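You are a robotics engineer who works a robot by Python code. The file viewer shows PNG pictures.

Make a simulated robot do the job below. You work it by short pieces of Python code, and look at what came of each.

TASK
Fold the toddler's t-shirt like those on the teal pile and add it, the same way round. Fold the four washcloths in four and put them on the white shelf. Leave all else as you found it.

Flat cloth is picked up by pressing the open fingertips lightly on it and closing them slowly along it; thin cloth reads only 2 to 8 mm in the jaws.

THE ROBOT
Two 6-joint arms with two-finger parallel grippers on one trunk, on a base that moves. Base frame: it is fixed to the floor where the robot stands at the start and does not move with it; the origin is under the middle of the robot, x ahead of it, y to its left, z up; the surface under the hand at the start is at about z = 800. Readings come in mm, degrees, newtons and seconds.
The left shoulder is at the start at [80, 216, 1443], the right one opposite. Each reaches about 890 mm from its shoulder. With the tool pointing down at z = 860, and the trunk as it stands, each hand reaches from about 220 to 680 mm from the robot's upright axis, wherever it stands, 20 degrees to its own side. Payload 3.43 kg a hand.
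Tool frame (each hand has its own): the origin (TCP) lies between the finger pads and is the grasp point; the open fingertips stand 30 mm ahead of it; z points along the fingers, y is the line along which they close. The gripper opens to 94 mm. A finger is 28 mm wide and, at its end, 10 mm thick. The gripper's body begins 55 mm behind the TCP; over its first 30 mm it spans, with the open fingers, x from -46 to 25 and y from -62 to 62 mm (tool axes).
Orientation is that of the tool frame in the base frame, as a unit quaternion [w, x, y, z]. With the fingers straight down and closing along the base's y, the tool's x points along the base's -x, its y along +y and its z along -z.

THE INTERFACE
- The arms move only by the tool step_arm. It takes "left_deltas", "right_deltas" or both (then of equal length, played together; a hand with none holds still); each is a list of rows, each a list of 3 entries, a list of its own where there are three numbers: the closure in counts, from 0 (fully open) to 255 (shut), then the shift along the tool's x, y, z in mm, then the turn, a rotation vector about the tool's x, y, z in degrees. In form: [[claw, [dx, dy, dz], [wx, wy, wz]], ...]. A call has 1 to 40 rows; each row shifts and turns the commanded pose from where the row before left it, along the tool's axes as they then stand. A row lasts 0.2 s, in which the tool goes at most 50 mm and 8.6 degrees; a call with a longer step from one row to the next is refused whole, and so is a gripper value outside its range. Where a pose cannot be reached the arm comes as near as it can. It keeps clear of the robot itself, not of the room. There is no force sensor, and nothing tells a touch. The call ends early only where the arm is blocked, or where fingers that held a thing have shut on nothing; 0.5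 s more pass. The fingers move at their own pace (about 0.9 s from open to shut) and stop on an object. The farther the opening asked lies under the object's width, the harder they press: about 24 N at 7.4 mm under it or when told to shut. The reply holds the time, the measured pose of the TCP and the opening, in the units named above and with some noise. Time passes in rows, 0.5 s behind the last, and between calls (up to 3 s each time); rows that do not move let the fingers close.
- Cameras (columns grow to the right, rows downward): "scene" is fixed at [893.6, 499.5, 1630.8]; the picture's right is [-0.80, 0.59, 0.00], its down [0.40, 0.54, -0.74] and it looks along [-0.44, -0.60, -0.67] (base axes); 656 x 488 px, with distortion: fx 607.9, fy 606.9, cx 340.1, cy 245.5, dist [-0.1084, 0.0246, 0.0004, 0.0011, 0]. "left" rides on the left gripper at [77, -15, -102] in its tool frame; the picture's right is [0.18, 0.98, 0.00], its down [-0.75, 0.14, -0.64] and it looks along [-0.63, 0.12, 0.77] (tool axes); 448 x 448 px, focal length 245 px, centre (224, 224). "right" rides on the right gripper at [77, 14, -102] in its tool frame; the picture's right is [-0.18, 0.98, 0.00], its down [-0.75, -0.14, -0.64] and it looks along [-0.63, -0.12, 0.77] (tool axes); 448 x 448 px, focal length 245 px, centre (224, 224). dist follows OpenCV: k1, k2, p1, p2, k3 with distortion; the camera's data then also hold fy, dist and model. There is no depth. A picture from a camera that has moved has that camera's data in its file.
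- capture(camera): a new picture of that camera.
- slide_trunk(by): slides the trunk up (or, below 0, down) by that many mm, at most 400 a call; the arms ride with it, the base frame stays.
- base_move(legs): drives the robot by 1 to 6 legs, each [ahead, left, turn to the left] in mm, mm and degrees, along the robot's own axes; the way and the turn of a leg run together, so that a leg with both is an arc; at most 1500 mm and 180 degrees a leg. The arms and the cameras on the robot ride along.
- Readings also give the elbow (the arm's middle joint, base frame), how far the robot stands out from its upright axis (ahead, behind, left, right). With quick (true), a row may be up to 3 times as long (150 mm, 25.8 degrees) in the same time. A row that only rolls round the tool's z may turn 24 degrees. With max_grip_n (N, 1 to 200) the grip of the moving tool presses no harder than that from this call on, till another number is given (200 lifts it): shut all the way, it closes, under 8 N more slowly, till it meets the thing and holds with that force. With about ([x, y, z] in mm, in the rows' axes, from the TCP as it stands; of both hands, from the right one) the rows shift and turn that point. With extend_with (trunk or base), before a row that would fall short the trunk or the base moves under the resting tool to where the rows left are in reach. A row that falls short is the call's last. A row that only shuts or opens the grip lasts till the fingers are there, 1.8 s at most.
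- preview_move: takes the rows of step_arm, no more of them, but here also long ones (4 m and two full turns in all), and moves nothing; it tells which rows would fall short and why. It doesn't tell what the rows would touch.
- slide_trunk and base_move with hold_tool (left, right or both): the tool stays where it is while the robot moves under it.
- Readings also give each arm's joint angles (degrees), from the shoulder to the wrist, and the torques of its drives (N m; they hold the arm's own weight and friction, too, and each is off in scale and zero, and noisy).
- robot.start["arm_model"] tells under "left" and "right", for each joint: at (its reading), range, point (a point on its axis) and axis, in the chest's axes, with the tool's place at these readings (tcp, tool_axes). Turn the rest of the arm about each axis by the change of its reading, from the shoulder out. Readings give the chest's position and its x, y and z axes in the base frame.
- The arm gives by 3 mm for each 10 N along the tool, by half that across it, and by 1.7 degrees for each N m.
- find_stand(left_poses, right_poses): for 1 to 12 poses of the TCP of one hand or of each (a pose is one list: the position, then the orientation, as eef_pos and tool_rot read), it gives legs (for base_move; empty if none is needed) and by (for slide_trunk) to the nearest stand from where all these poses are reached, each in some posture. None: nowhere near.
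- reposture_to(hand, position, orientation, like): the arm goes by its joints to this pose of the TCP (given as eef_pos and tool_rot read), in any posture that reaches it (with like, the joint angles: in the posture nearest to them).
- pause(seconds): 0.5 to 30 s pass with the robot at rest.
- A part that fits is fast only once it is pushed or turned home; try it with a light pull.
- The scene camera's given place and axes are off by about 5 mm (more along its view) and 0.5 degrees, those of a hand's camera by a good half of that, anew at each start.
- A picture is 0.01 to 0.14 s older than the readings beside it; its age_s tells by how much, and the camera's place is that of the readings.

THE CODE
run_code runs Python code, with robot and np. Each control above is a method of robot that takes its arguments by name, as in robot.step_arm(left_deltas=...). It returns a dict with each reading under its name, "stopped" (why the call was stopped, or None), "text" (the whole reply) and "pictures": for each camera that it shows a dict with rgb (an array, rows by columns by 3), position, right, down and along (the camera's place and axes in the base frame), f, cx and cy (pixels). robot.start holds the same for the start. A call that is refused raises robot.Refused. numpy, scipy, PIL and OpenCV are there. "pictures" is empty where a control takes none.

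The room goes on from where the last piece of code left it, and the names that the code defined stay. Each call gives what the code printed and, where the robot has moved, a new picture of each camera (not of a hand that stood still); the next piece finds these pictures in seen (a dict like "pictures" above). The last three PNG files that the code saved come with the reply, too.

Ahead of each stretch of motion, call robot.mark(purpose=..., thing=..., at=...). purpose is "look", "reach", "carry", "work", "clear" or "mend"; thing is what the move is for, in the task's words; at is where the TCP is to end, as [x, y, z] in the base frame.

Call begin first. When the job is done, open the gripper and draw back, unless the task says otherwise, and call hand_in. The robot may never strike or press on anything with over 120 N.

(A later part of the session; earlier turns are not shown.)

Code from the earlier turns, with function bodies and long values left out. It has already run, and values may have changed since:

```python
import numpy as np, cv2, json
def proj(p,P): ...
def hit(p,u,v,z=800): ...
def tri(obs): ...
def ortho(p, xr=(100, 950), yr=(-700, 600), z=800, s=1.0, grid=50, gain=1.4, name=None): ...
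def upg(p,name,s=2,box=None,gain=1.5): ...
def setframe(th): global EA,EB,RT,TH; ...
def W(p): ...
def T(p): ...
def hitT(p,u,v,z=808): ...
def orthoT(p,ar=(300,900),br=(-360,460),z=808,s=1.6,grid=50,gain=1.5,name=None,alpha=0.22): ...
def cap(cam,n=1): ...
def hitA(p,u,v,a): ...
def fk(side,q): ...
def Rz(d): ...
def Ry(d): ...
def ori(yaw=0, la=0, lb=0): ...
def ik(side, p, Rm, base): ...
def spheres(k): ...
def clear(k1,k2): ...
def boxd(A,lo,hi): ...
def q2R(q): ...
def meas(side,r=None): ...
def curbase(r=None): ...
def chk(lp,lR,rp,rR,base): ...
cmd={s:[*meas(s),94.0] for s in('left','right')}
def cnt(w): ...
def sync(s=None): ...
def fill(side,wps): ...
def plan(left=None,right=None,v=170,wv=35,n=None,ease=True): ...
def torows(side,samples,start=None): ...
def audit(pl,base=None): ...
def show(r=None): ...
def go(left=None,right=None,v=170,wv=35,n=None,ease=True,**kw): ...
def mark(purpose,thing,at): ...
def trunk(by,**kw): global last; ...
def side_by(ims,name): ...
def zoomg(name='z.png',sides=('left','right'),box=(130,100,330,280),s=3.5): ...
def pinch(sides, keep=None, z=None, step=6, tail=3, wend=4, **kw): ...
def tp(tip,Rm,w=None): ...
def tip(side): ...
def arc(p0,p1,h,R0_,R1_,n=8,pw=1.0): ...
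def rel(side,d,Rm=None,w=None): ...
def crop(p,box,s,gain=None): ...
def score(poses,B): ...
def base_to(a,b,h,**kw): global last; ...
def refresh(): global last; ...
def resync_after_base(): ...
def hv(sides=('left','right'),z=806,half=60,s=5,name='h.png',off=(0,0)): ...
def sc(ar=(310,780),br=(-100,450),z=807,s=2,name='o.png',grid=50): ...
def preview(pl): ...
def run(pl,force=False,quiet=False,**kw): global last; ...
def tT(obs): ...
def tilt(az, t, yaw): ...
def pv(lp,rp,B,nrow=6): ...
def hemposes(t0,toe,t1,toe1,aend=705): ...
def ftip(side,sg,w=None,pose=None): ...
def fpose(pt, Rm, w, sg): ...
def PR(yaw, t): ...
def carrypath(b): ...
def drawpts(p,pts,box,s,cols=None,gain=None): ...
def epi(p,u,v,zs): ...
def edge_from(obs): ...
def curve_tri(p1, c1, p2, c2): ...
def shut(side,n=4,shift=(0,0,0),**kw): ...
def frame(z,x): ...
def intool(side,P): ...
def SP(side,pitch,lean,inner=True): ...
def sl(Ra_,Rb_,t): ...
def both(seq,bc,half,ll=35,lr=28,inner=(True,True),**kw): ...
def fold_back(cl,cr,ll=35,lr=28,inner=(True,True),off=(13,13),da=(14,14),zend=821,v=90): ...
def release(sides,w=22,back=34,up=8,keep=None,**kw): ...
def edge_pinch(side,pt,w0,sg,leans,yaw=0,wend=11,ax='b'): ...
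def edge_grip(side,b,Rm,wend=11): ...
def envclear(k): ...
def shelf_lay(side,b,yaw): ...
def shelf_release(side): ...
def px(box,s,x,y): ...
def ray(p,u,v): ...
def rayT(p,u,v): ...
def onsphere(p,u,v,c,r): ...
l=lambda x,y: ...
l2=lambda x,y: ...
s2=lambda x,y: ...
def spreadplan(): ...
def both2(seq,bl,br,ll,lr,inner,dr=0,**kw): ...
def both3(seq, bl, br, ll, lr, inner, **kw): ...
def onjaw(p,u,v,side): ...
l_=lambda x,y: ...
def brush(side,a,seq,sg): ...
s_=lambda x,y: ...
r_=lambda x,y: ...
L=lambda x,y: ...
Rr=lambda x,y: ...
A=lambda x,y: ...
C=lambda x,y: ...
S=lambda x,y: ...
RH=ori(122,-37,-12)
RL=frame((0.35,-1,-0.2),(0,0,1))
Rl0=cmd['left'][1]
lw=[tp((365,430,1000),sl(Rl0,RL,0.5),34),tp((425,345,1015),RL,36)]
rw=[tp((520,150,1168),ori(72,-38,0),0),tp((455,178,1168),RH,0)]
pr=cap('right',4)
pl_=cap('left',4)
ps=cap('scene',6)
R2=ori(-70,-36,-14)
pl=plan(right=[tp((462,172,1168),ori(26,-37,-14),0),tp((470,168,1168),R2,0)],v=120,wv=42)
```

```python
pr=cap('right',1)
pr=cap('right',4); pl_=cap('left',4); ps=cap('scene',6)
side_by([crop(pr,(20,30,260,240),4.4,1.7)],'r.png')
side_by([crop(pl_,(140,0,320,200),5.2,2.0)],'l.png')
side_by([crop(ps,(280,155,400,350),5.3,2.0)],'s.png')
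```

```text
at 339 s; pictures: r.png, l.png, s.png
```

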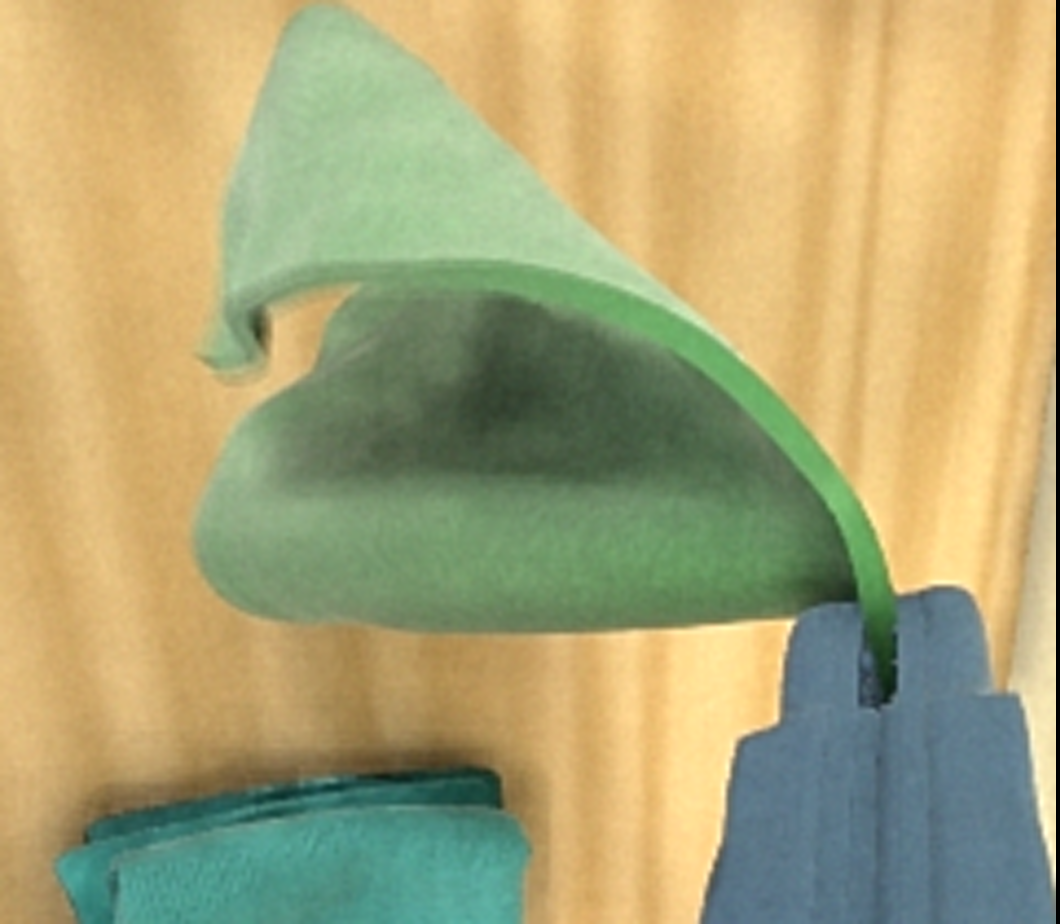

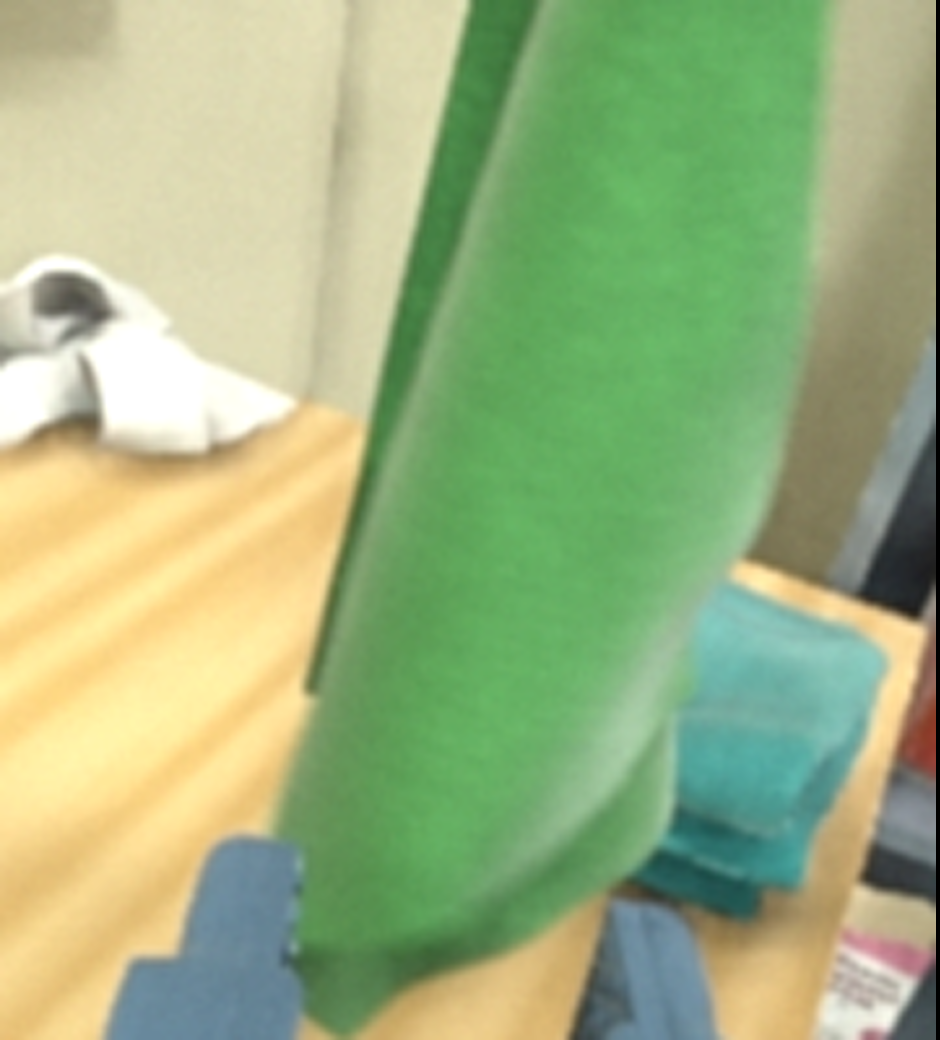

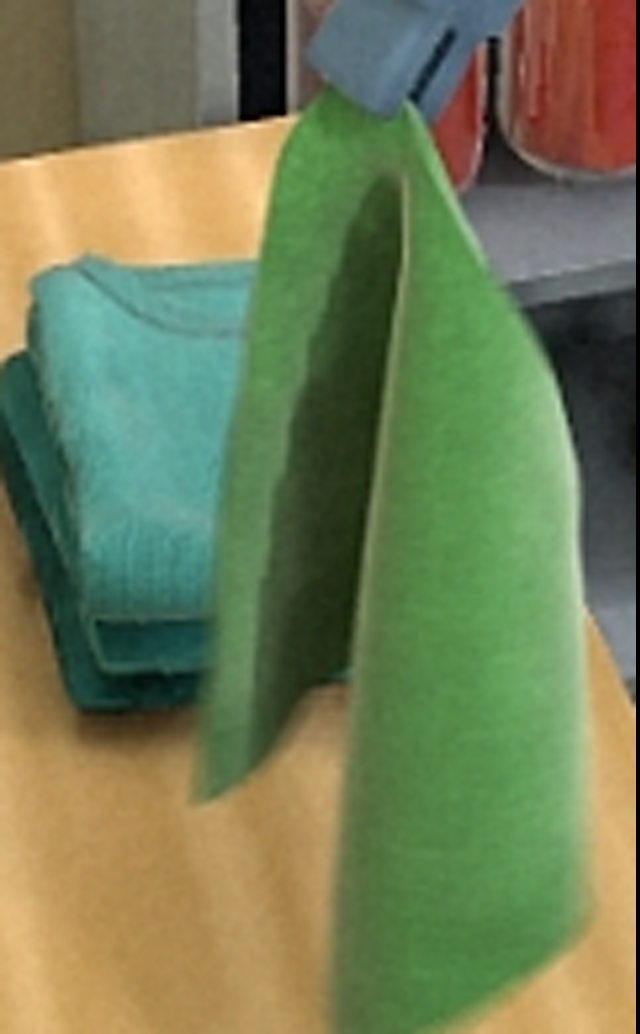

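```python
pr=cap('right',4); pl_=cap('left',4); ps=cap('scene',6)
side_by([crop(pr,(20,20,260,230),4.4,1.7)],'r.png')
side_by([crop(pl_,(140,0,320,220),4.7,2.0)],'l.png')
side_by([crop(ps,(290,155,410,375),4.7,2.0)],'s.png')
for s in ('left','right'):
    m=robot.start['arm_model'][s]
    js=m['joints'] if isinstance(m,dict) and 'joints' in m else m
    print(s,[j['range'] for j in js] if isinstance(js,list) else js.keys())
```

```text
left dict_keys(['at', 'range', 'point', 'axis', 'slides', 'tcp', 'tool_axes'])
right dict_keys(['at', 'range', 'point', 'axis', 'slides', 'tcp', 'tool_axes'])
at 341 s; pictures: r.png, l.png, s.png
```

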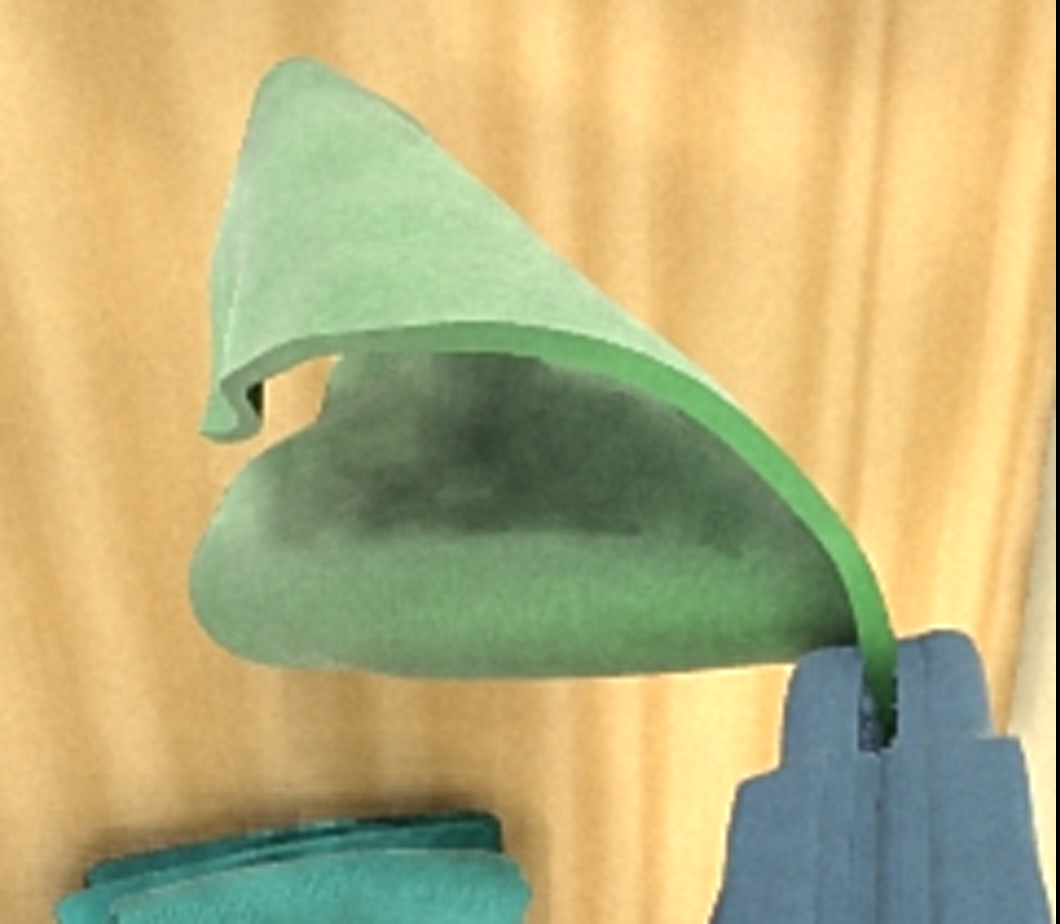

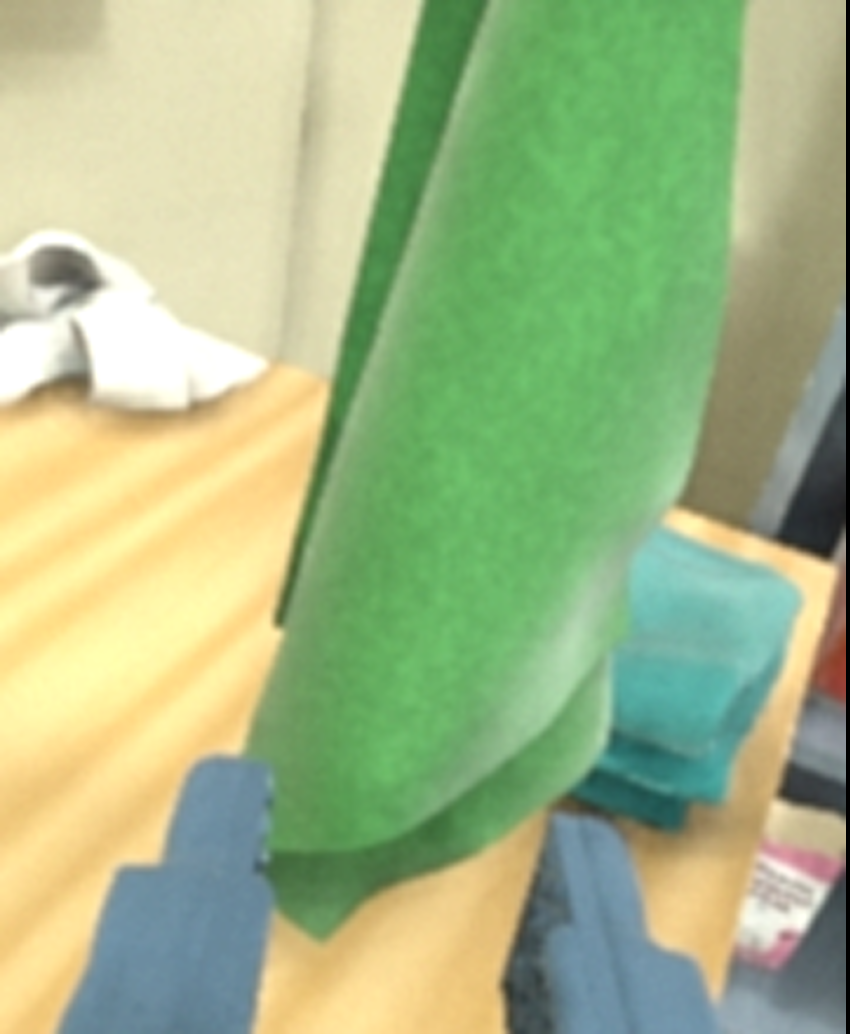

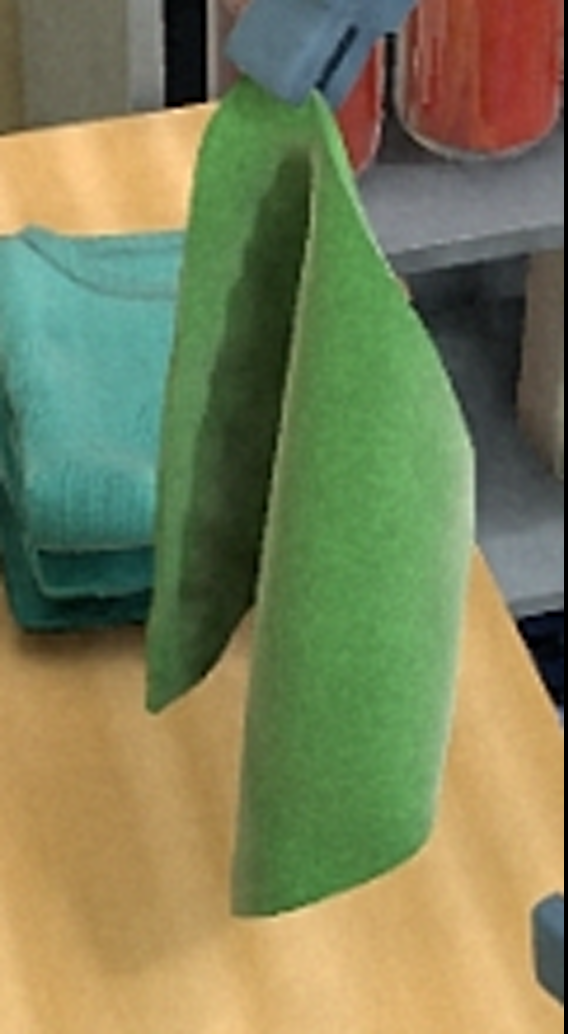

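```python
for s in ('left','right'): print(s,robot.start['arm_model'][s]['range'])
r_=lambda x,y:(20+x/4.4,20+y/4.4); l_=lambda x,y:(140+x/4.7,y/4.7); s_=lambda x,y:(290+x/4.7,155+y/4.7)
print('Cb',tT([(pl_,*l_(280,625)),(ps,*s_(152,712))]))
print('Ca',tT([(pl_,*l_(625,635)),(pr,*r_(203,432))]))
print('bulge',tT([(pl_,*l_(265,830)),(pr,*r_(300,62)),(ps,*s_(237,910))]))
for P,e in curve_tri(pl_,[l_(745,5),l_(735,230),l_(715,380),l_(685,490),l_(635,560),l_(625,630)],pr,[r_(*q) for q in [(880,640),(840,550),(760,450),(650,370),(540,340),(440,335),(300,350),(232,385),(248,420),(225,438),(200,430)]]): print(np.round(P,1),round(e,1))
tr=tip('right'); print(tr, onsphere(pr,*r_(203,432),tr,228))
```

```text
left [[-107.0, 107.0], [-66.0, 124.0], [0.0, 0.0], [2.0, 147.0], [-164.0, 164.0], [-115.0, 115.0], [-172.0, 172.0]]
right [[-107.0, 107.0], [-66.0, 124.0], [0.0, 0.0], [2.0, 147.0], [-164.0, 164.0], [-115.0, 115.0], [-172.0, 172.0]]
Cb (array([511.7, 168.2, 929.9]), [[1.2, -1.1], [-0.5, 1.4]])
Ca (array([417.8, 184.2, 970.8]), [[-1.1, -0.6], [-1.7, -0.1]])
bulge (array([481.3, 256.2, 924.9]), [[-3.9, 2.5], [20.6, 14.4], [16.0, 0.5]])
[ 432.2  209.5 1088.2] 0.4
[ 422.   204.9 1059.4] 0.1
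[ 417.   190.9 1031.8] 0.1
[ 414.9  187.8 1008.7] 0.0
[420.3 185.1 989.2] 0.0
[417.7 184.8 972.2] 1.1
[ 470.  168. 1168.] [422.69549633 181.74986498 945.38547858]
at 341 s; pictures: none, as the robot has not moved
```

```python
B=curbase()
for yaw in (-140,-150,-160):
  for az,t in ((225,42),(240,44),(255,48)):
    Rm=tilt(az,t,yaw)
    print(yaw,az,t,np.round(Rm[:,2],2),chk(cmd['left'][0],cmd['left'][1],tp((478,160,1165),Rm)[0],Rm,B)[::2])
```

```text
-140 225 42 [ 0.47  0.47 -0.74] (array([ 26.,  13., 229.,  63., 184.]), array([  -5.,   11.,    0.,  127.,   26., -102.,  159.]))
-140 240 44 [ 0.35  0.6  -0.72] (array([ 26.,  10., 230.,  63., 182.]), array([   0.,   14.,    0.,  121.,   39., -105.,  161.]))
-140 255 48 [ 0.19  0.72 -0.67] (array([ 26.,   6., 231.,  63., 168.]), array([   4.,   18.,    0.,  113.,   50., -109.,  163.]))
-150 225 42 [ 0.47  0.47 -0.74] (array([ 26.,   3., 229.,  63., 184.]), array([  -5.,   11.,    0.,  127.,   26., -102.,  169.]))
-150 240 44 [ 0.35  0.6  -0.72] (array([ 26.,   1., 230.,  63., 182.]), array([   0.,   14.,    0.,  121.,   39., -105.,  171.]))
-150 255 48 [ 0.19  0.72 -0.67] (array([ 26.,  -1., 231.,  63., 174.]), array([   4.,   18.,    0.,  113.,   50., -109.,  173.]))
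-160 225 42 [ 0.47  0.47 -0.74] (array([ 26.,  -7., 229.,  63., 184.]), array([  -5.,   11.,    0.,  127.,   26., -102.,  179.]))
-160 240 44 [ 0.35  0.6  -0.72] (array([ 26.,  -7., 230.,  63., 182.]), array([   0.,   14.,    0.,  121.,   39., -105., -179.]))
-160 255 48 [ 0.19  0.72 -0.67] (array([ 26.,  -5., 231.,  63., 165.]), array([   4.,   18.,    0.,  113.,   50., -109., -177.]))
at 341 s; pictures: none, as the robot has not moved
```

```python
R3=tilt(240,40,-145); t3=(515,165,1160)
print(chk(cmd['left'][0],cmd['left'][1],tp(t3,R3)[0],R3,curbase())[::2])
mark('work','green washcloth',tp(t3,R3)[0])
go(right=[tp(t3,R3,0)],v=100,wv=36)
```

```text
(array([ 26.,   7., 233.,  63., 145.]), array([  -2.,   20.,    0.,  113.,   34., -106.,  165.]))
audit (array([ 26.,   6., 221.,  63., 145.]), array([ 0,  6,  0,  0, 12]), 13)
left [ 415.2  373.  1019.9] err [-0.   0.2 -0.7] ang 0.2 w 34.9 tq [-0.03, 10.56, 0.52, 7.7, 1.78, -0.15, 0.02]
right [ 506.3  148.2 1183.5] err [ 1.  -0.1  0.5] ang 0.1 w 3.1 tq [0.24, 9.33, -0.13, 7.05, 0.38, 0.95, 0.02]
base [ -57.   233.6    0.1 1478.9] stopped None t 343.8
at 344 s; pictures: scene, right
```

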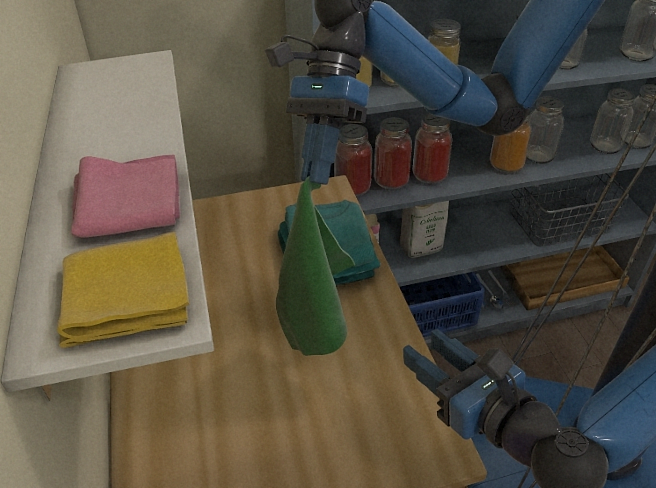

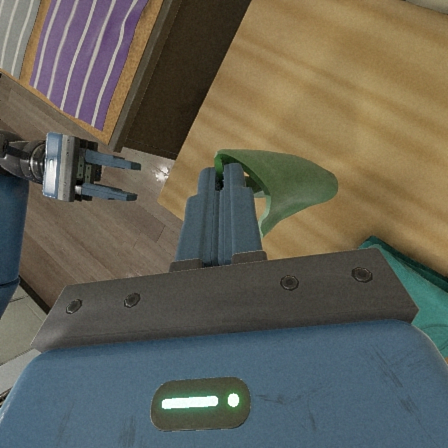

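```python
pr=cap('right',1)
```

```text
at 345 s; pictures: none, as the robot has not moved
```

```python
pr=cap('right',4); pl_=cap('left',4); ps=cap('scene',6)
side_by([crop(pr,(100,0,400,280),3.4,1.7)],'r.png')
side_by([crop(pl_,(110,0,290,220),4.7,2.0)],'l.png')
side_by([crop(ps,(260,160,380,380),4.7,2.0)],'s.png')
```

```text
at 346 s; pictures: r.png, l.png, s.png
```

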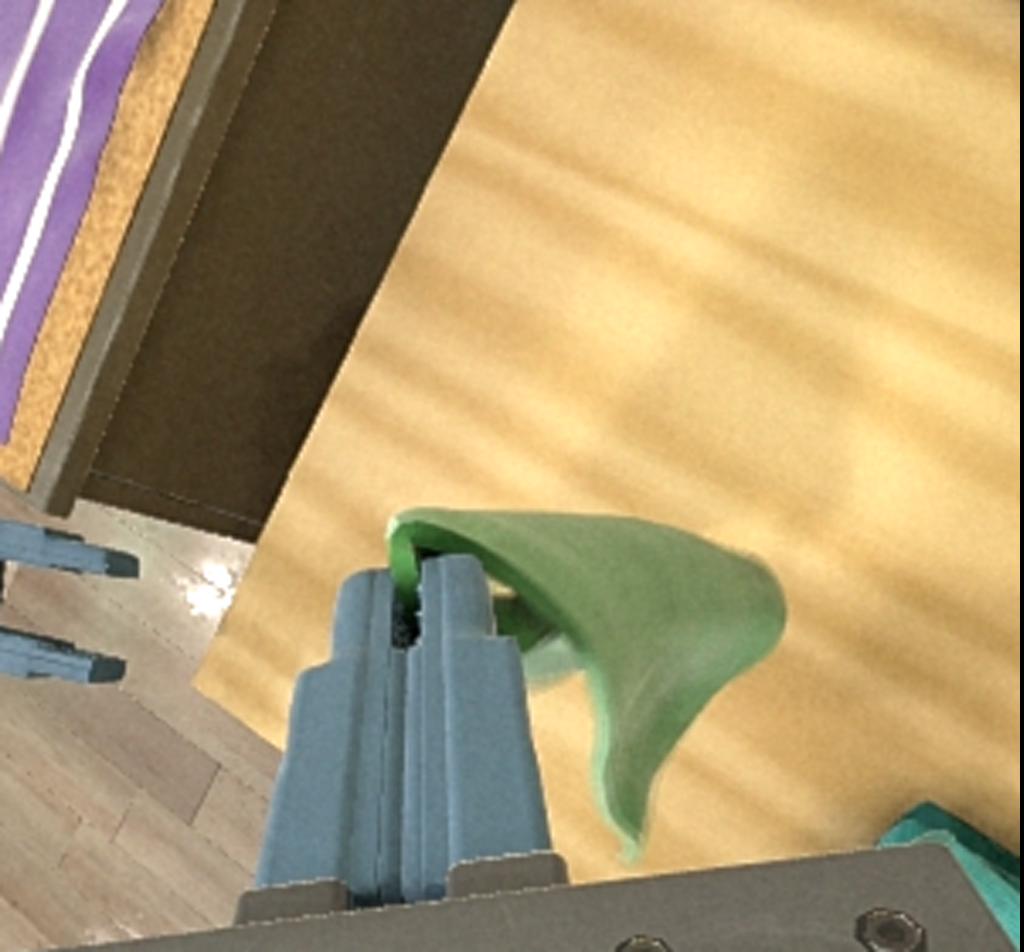

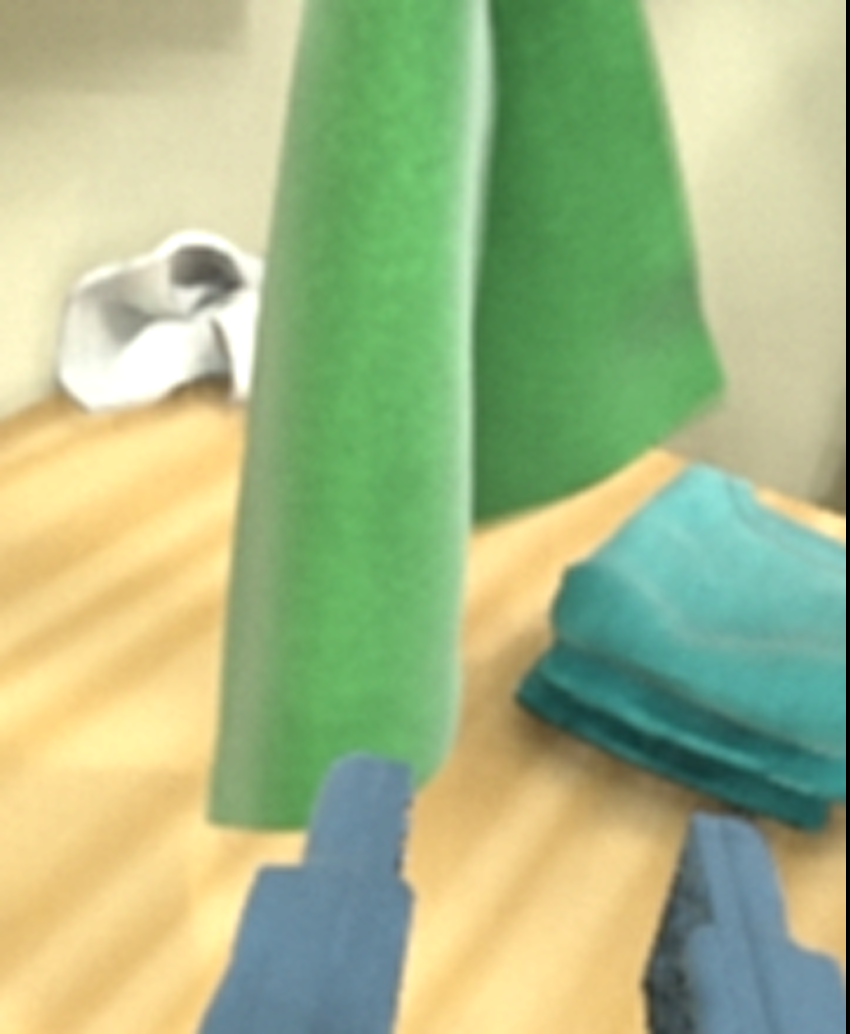

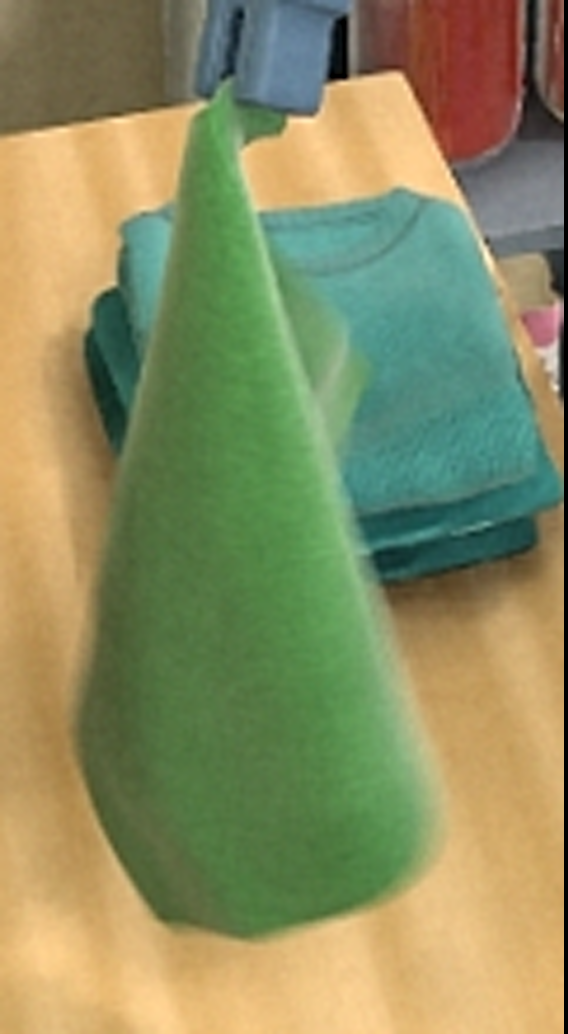

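```python
B=curbase()
cands=[((570,190,1140),tilt(268,24,-105)),((590,205,1135),tilt(240,14,-70)),((585,205,1137),tilt(185,17,-35)),((545,185,1155),tilt(190,33,5))]
for t,Rm in cands: print(chk(cmd['left'][0],cmd['left'][1],tp(t,Rm)[0],Rm,B)[::2])
pl=plan(right=[tp(t,Rm,0) for t,Rm in cands],v=100,wv=36)
print(audit(pl))
```

```text
(array([ 26.,   1., 231.,  63.,  58.]), array([  -8.,   39.,    0.,   82.,   26., -114.,  125.]))
(array([ 26.,   4., 230.,  63.,  57.]), array([ -14.,   41.,    0.,   81.,   11., -111.,   89.]))
(array([ 26.,   6., 216.,  63.,  74.]), array([ -20.,   36.,    0.,   89.,   -5., -109.,   53.]))
(array([ 26.,  13., 224.,  63., 117.]), array([ -20.,   22.,    0.,  113.,   -6., -102.,   12.]))
(array([ 26.,   1., 215.,  63.,  53.]), array([ 0,  6, 17,  0,  9]), 24)
at 346 s; pictures: none, as the robot has not moved
```

```python
mark('work','green washcloth',tp(*cands[-1])[0])
run(pl)
```

```text
audit (array([ 26.,   1., 215.,  63.,  53.]), array([ 0,  6, 17,  0,  9]), 24)
left [ 415.3  373.1 1020. ] err [ 0.1  0.2 -0.6] ang 0.1 w 34.9 tq [-0.02, 9.87, 0.1, 7.88, 1.77, -0.12, -0.06]
right [ 529.5  182.5 1181.1] err [0.6 0.3 0.9] ang 0.3 w 3.1 tq [0.25, 10.21, -0.04, 6.84, 0.01, 0.77, -0.01]
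base [ -57.   233.7    0.1 1478.9] stopped None t 351.6
at 352 s; pictures: scene, right
```

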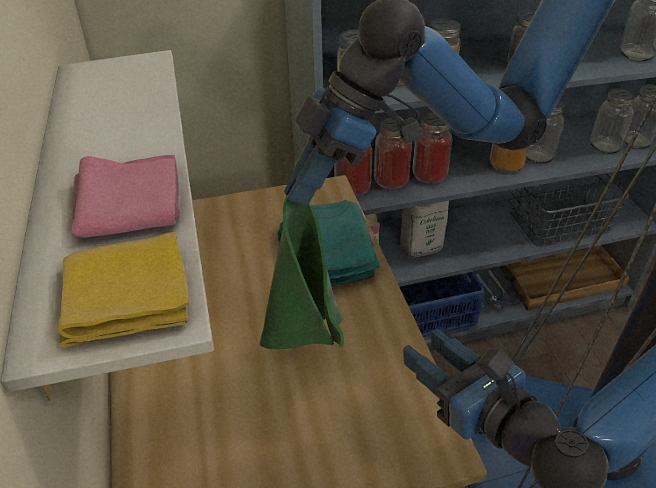

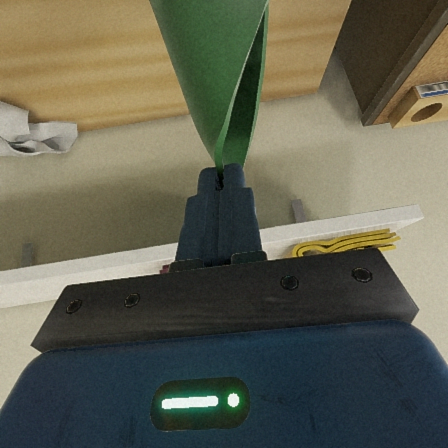

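```python
pr=cap('right',1)
```

```text
at 353 s; pictures: none, as the robot has not moved
```

```python
pr=cap('right',2); pl_=cap('left',2); ps=cap('scene',2)
side_by([crop(pr,(100,0,360,240),4,1.7)],'r.png')
side_by([crop(pl_,(80,0,260,220),4.7,2.0)],'l.png')
side_by([crop(ps,(240,170,360,390),4.7,2.0)],'s.png')
```

```text
at 353 s; pictures: r.png, l.png, s.png
```

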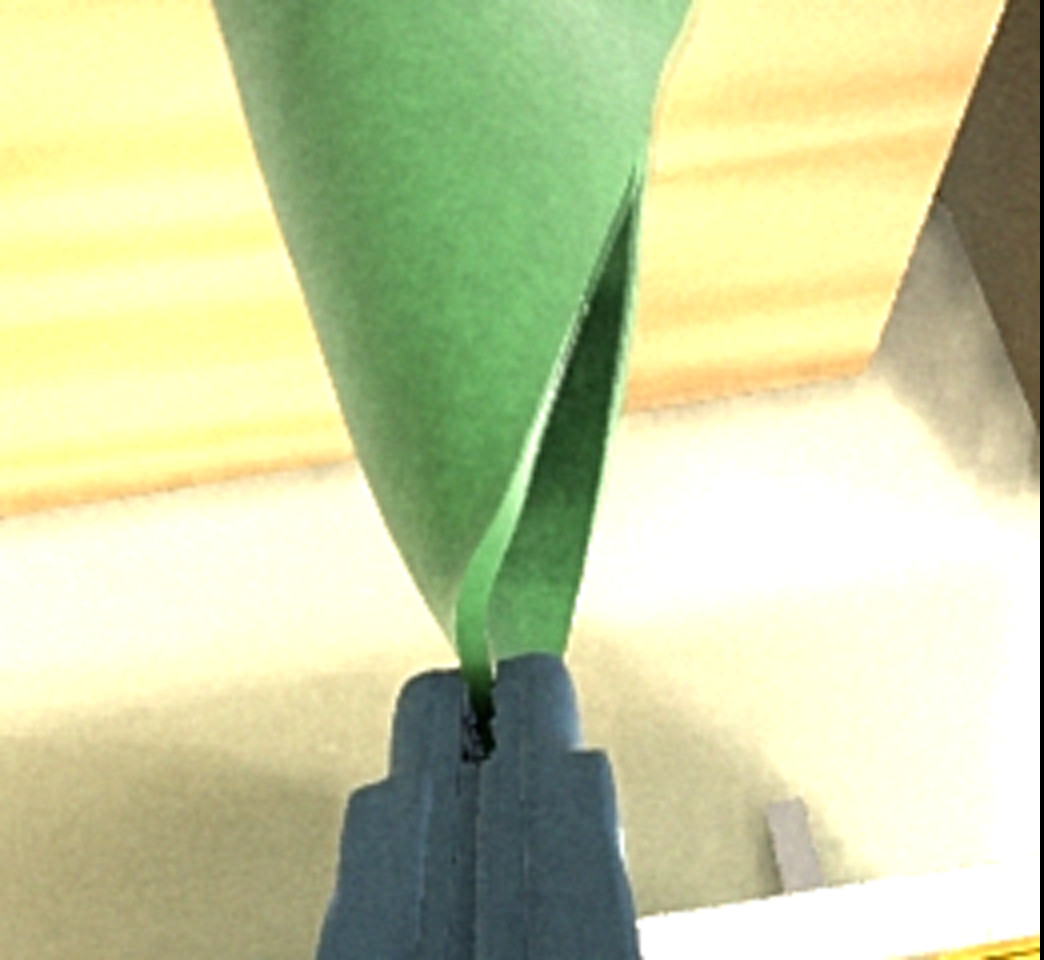

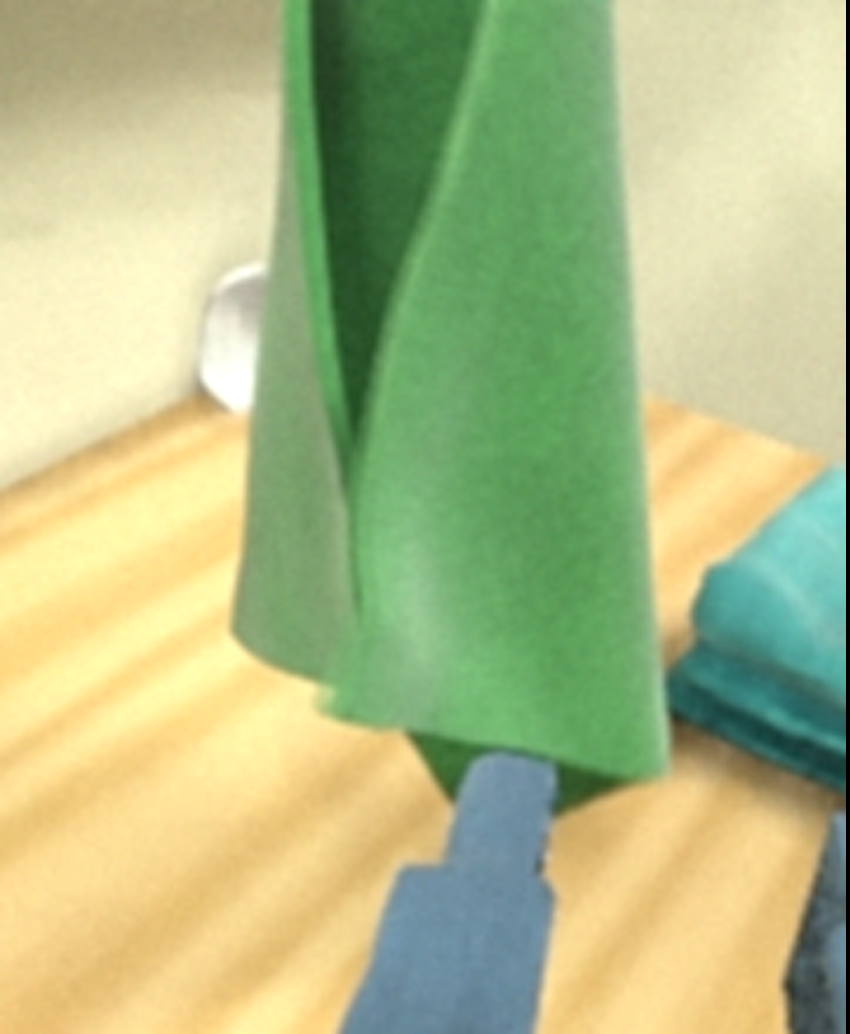

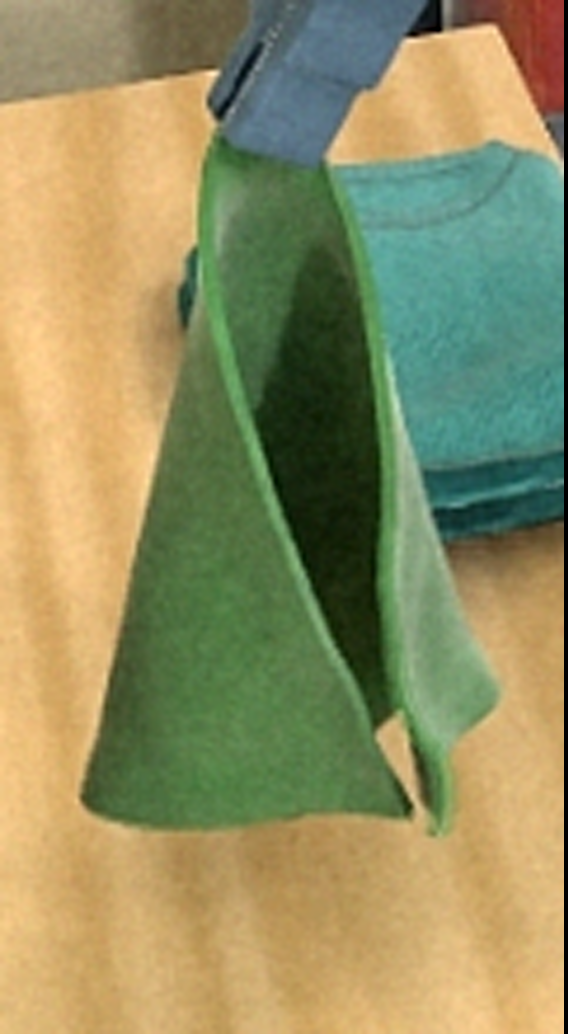

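```python
pl_=cap('left',4); ps=cap('scene',6)
side_by([crop(pl_,(120,60,230,180),8,2.0)],'l.png')
side_by([crop(ps,(290,270,360,360),11,2.0)],'s.png')
```

```text
at 357 s; pictures: l.png, s.png
```

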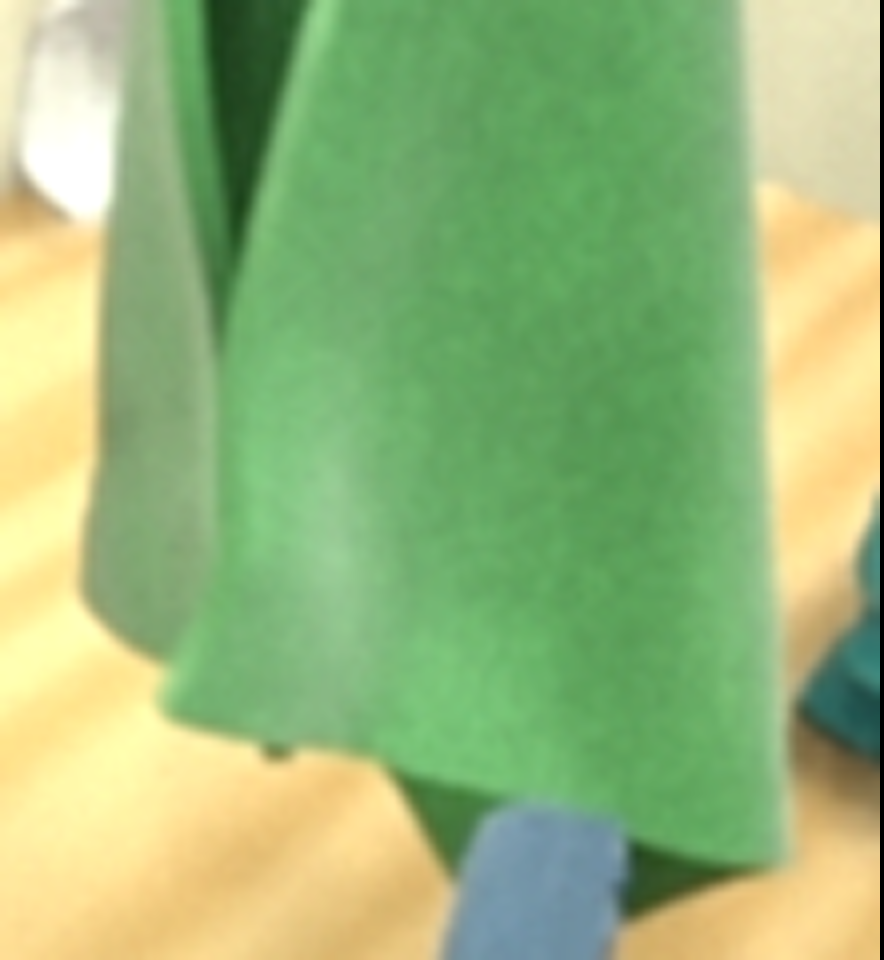

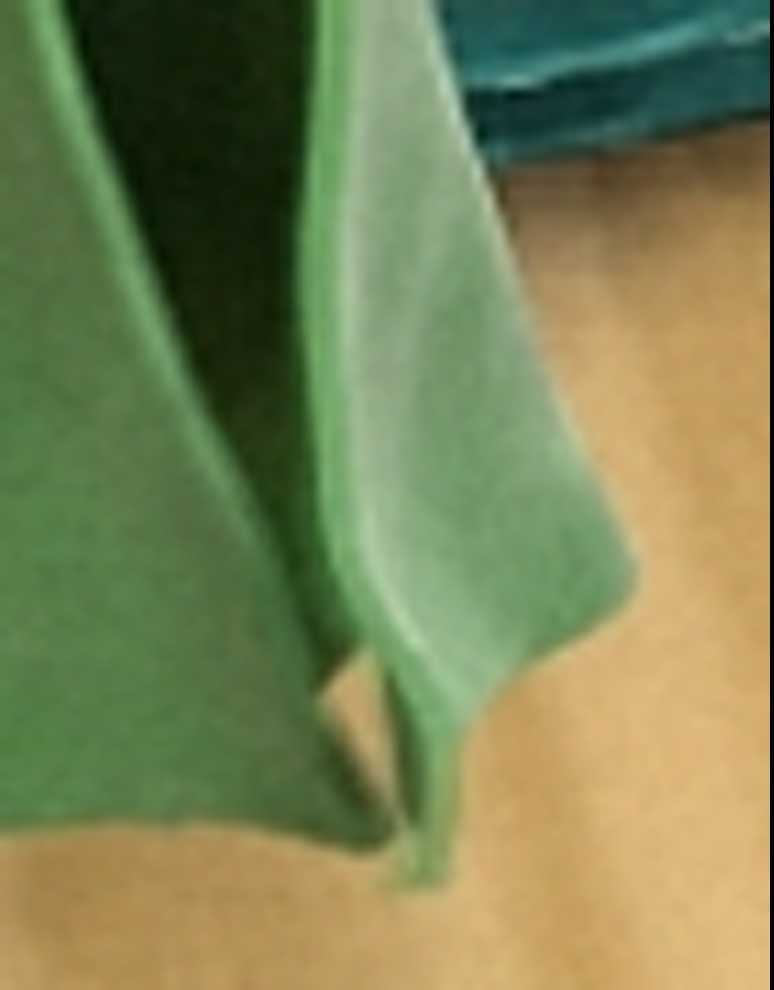

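```python
l_=lambda x,y:(120+x/8,60+y/8); s_=lambda x,y:(290+x/11,270+y/11)
print('Ca',tT([(pl_,*l_(162,705)),(ps,*s_(418,882))]))
print('Cb',tT([(pl_,*l_(275,752)),(ps,*s_(380,840))]))
print('bulge',tT([(pl_,*l_(788,862)),(ps,*s_(635,580))]))
print('hem up')
for P,e in curve_tri(pl_,[l_(195,630),l_(222,540),l_(225,400),l_(240,280),l_(315,20)],ps,[s_(*q) for q in [(425,880),(440,750),(390,660),(345,560),(325,400),(320,230),(335,10)]]): print(np.round(P,1),round(e,1))
print('lower hem')
for P,e in curve_tri(pl_,[l_(250,738),l_(380,762),l_(520,800)],ps,[s_(*q) for q in [(445,880),(455,790),(470,725),(520,675),(600,620),(635,580)]]): print(np.round(P,1),round(e,1))
print('other hem')
for P,e in curve_tri(pl_,[l_(180,20),l_(205,200),l_(222,330)],ps,[s_(*q) for q in [(-80,-300),(35,0),(130,270),(240,510),(320,700),(385,840)]]): print(np.round(P,1),round(e,1))
plB=pl_; psB=ps
```

```text
Ca (array([529.6, 278.5, 961.2]), [[1.6, -2.1], [-0.2, 1.9]])
Cb (array([529. , 254.4, 940.2]), [[1.5, -1.9], [-0.2, 1.9]])
bulge (array([473.2, 179.5, 894.2]), [[0.6, -0.5], [-0.2, 0.7]])
hem up
[527.4 276.6 969.2] 0.1
[525.1 273.1 980.4] 0.0
[529.  265.1 992.9] 0.1
[ 532.3  255.9 1002.4] 0.1
[ 530.9  240.8 1026.1] 0.1
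lower hem
[523.9 270.2 952.3] 0.7
[517.6 248.7 937.4] 0.0
[508.6 220.1 916.8] 0.0
other hem
[ 548.4  240.5 1021.1] 0.1
[ 543.6  244.8 1004.3] 0.1
[540.2 247.9 991.1] 0.1
at 357 s; pictures: none, as the robot has not moved
```

```python
Rq=frame((-0.2,-0.84,-0.5),(0.0,-0.5,0.85)); print(np.round(Rq,2).T)
hem=np.array([526,274,977.])
pre=hem-22*Rq[:,2]+3*Rq[:,1]
R0l=cmd['left'][1]
pl=plan(left=[tp((500,345,1020),sl(R0l,Rq,0.7),32),tp(pre,Rq,28)],v=140,wv=35)
mark('reach','green washcloth',tp(hem+17*Rq[:,2],Rq)[0])
run(pl)
pl_=cap('left',3); ps=cap('scene',3)
pts=[np.array(p,float) for p in [(529.6,278.5,961.2),(525.1,273.1,980.4),(529,265,993),(532.3,255.9,1002.4),(529,254.4,940.2),(540.2,247.9,991.1)]]
side_by([drawpts(pl_,pts,(160,60,310,240),5.5,gain=1.8)],'l.png')
for p in pts: print(intool('left',p))
```

```text
[[-0.   -0.51  0.86]
 [-0.98  0.17  0.1 ]
 [-0.2  -0.84 -0.5 ]]
audit (array([  8.,  13., 147.,  69., 117.]), array([7, 0, 7, 0, 0]), 8)
left [ 533.1  317.8 1002.2] err [-0.4 -0.5 -1.2] ang 0.1 w 28.8 tq [0.49, 21.8, 0.05, 6.32, 1.56, -0.31, 0.06]
right [ 529.9  182.3 1180.3] err [1.  0.2 0.1] ang 0.3 w 3.1 tq [0.29, 10.35, -0.16, 7.14, 0.01, 0.85, 0.01]
base [ -56.7  233.6    0.2 1478.8] stopped None t 359.4
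[-15.9  -7.4  25.4]
[ 3.4 -1.9 21.2]
[18.3 -5.9 21. ]
[31.1 -9.7 23.2]
[-21.6 -13.1  56.3]
[ 25.4 -20.   34.1]
at 360 s; pictures: scene, left, l.png
```

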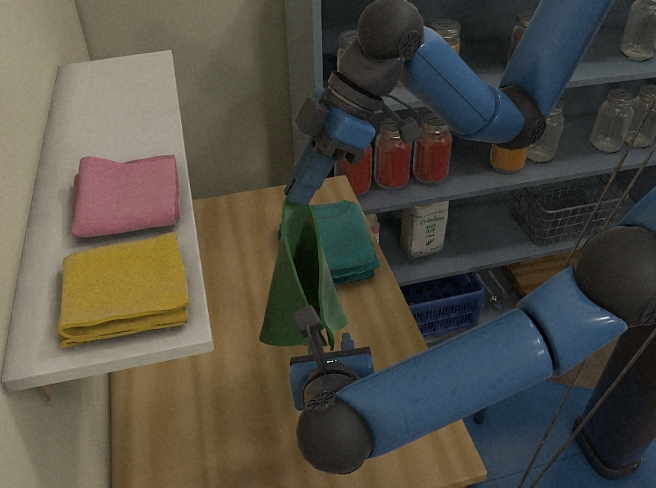

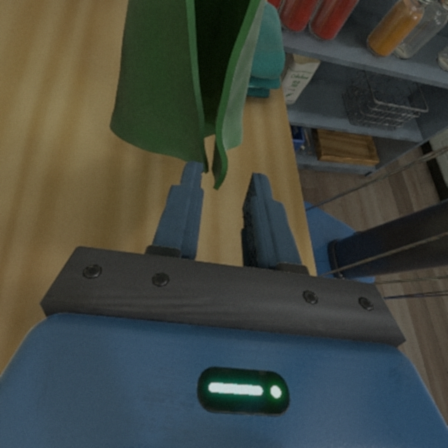

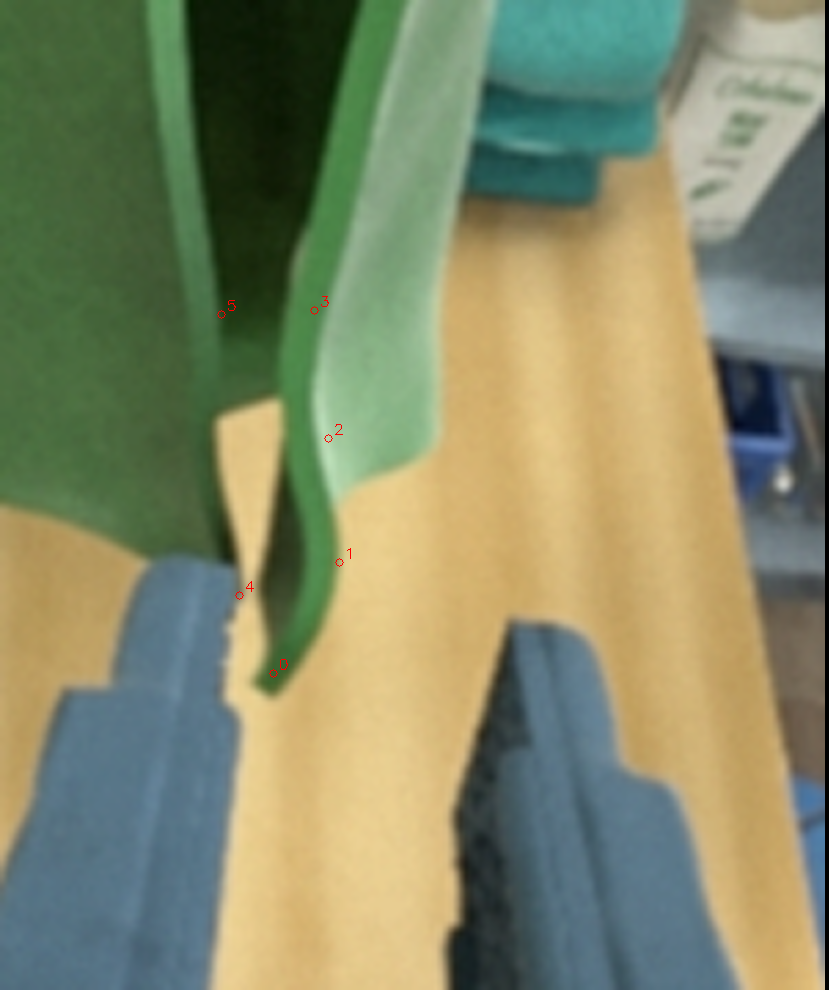

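```python
t0=tip('left'); X,Y,Z=Rq.T
go(left=[tp(t0+39*Z-1.5*Y-1*X,Rq,28)],v=50)
pl_=cap('left',2)
side_by([crop(pl_,(160,80,310,250),5.5,1.8)],'l.png')
```

```text
audit (array([  5.,  13., 122.,  93., 117.]), array([4, 0, 4, 0, 0]), 5)
left [527.3 285.5 981.6] err [ 0.2 -0.2 -1.2] ang 0.2 w 28.8 tq [-0.35, 22.64, -0.56, 6.3, 1.56, -0.34, -0.03]
right [ 529.8  182.4 1180.4] err [0.9 0.2 0.2] ang 0.3 w 3.1 tq [0.08, 9.92, -0.12, 7.17, -0.05, 0.89, -0.01]
base [ -56.9  233.7    0.1 1478.9] stopped None t 361.4
at 362 s; pictures: scene, left, l.png
```

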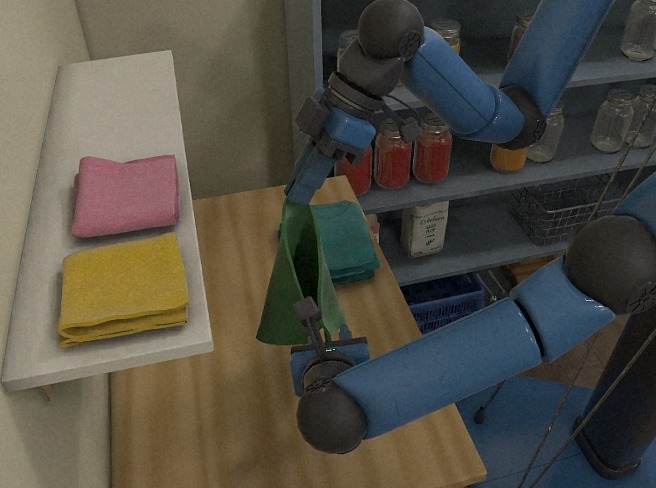

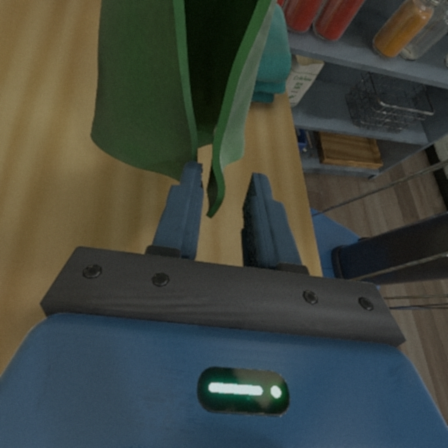

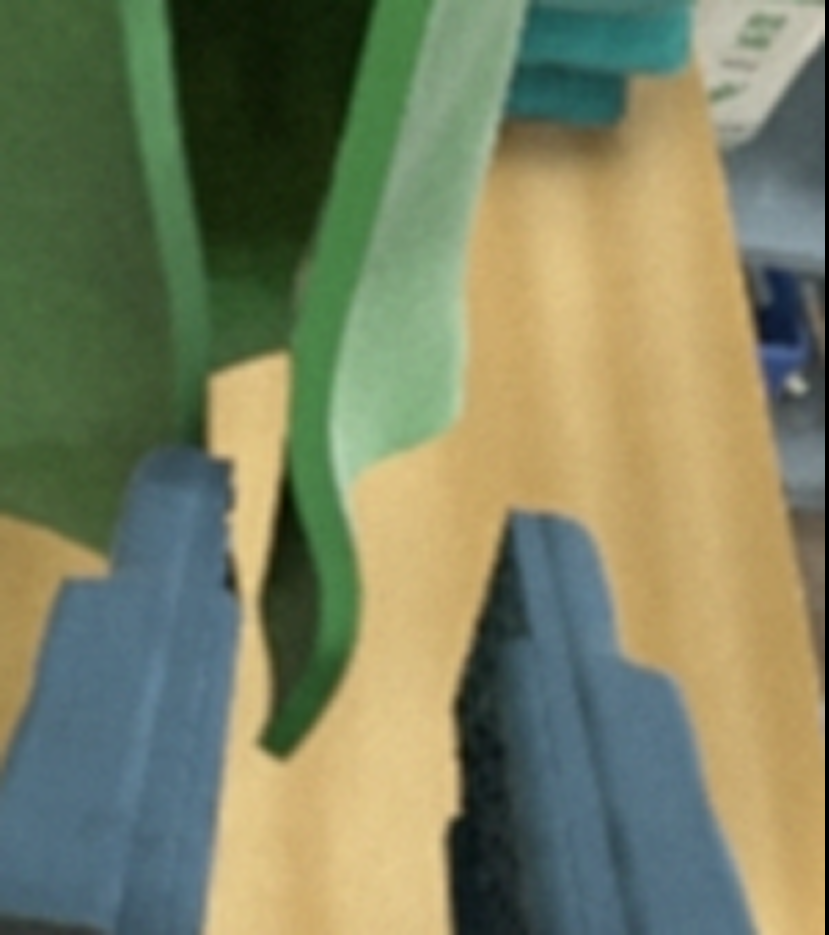

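```python
shut('left',shift=-2*Rq[:,1])
print(meas('left') if callable(meas) else meas['left'])
```

```text
audit (array([  4.,  13., 122.,  97., 117.]), array([3, 0, 3, 3, 0]), 5)
left [529.1 285.5 981.4] err [-0.   0.2 -1.2] ang 0.1 w 2.9 tq [0.05, 23.09, -0.47, 6.49, 1.44, -0.39, -0.05]
right [ 529.8  182.4 1180.4] err [0.9 0.2 0.2] ang 0.3 w 3.1 tq [0.34, 10.08, -0.08, 7.15, -0.04, 0.9, 0.0]
base [ -56.9  233.7    0.1 1478.9] stopped None t 363.6
(array([529.09108101, 285.53932829, 981.4       ]), array([[-0.00069324, -0.97949389, -0.20147268],
       [-0.51291985,  0.17329982, -0.8407618 ],
       [ 0.85843622,  0.10275649, -0.50252199]]))
at 364 s; pictures: scene, left
```

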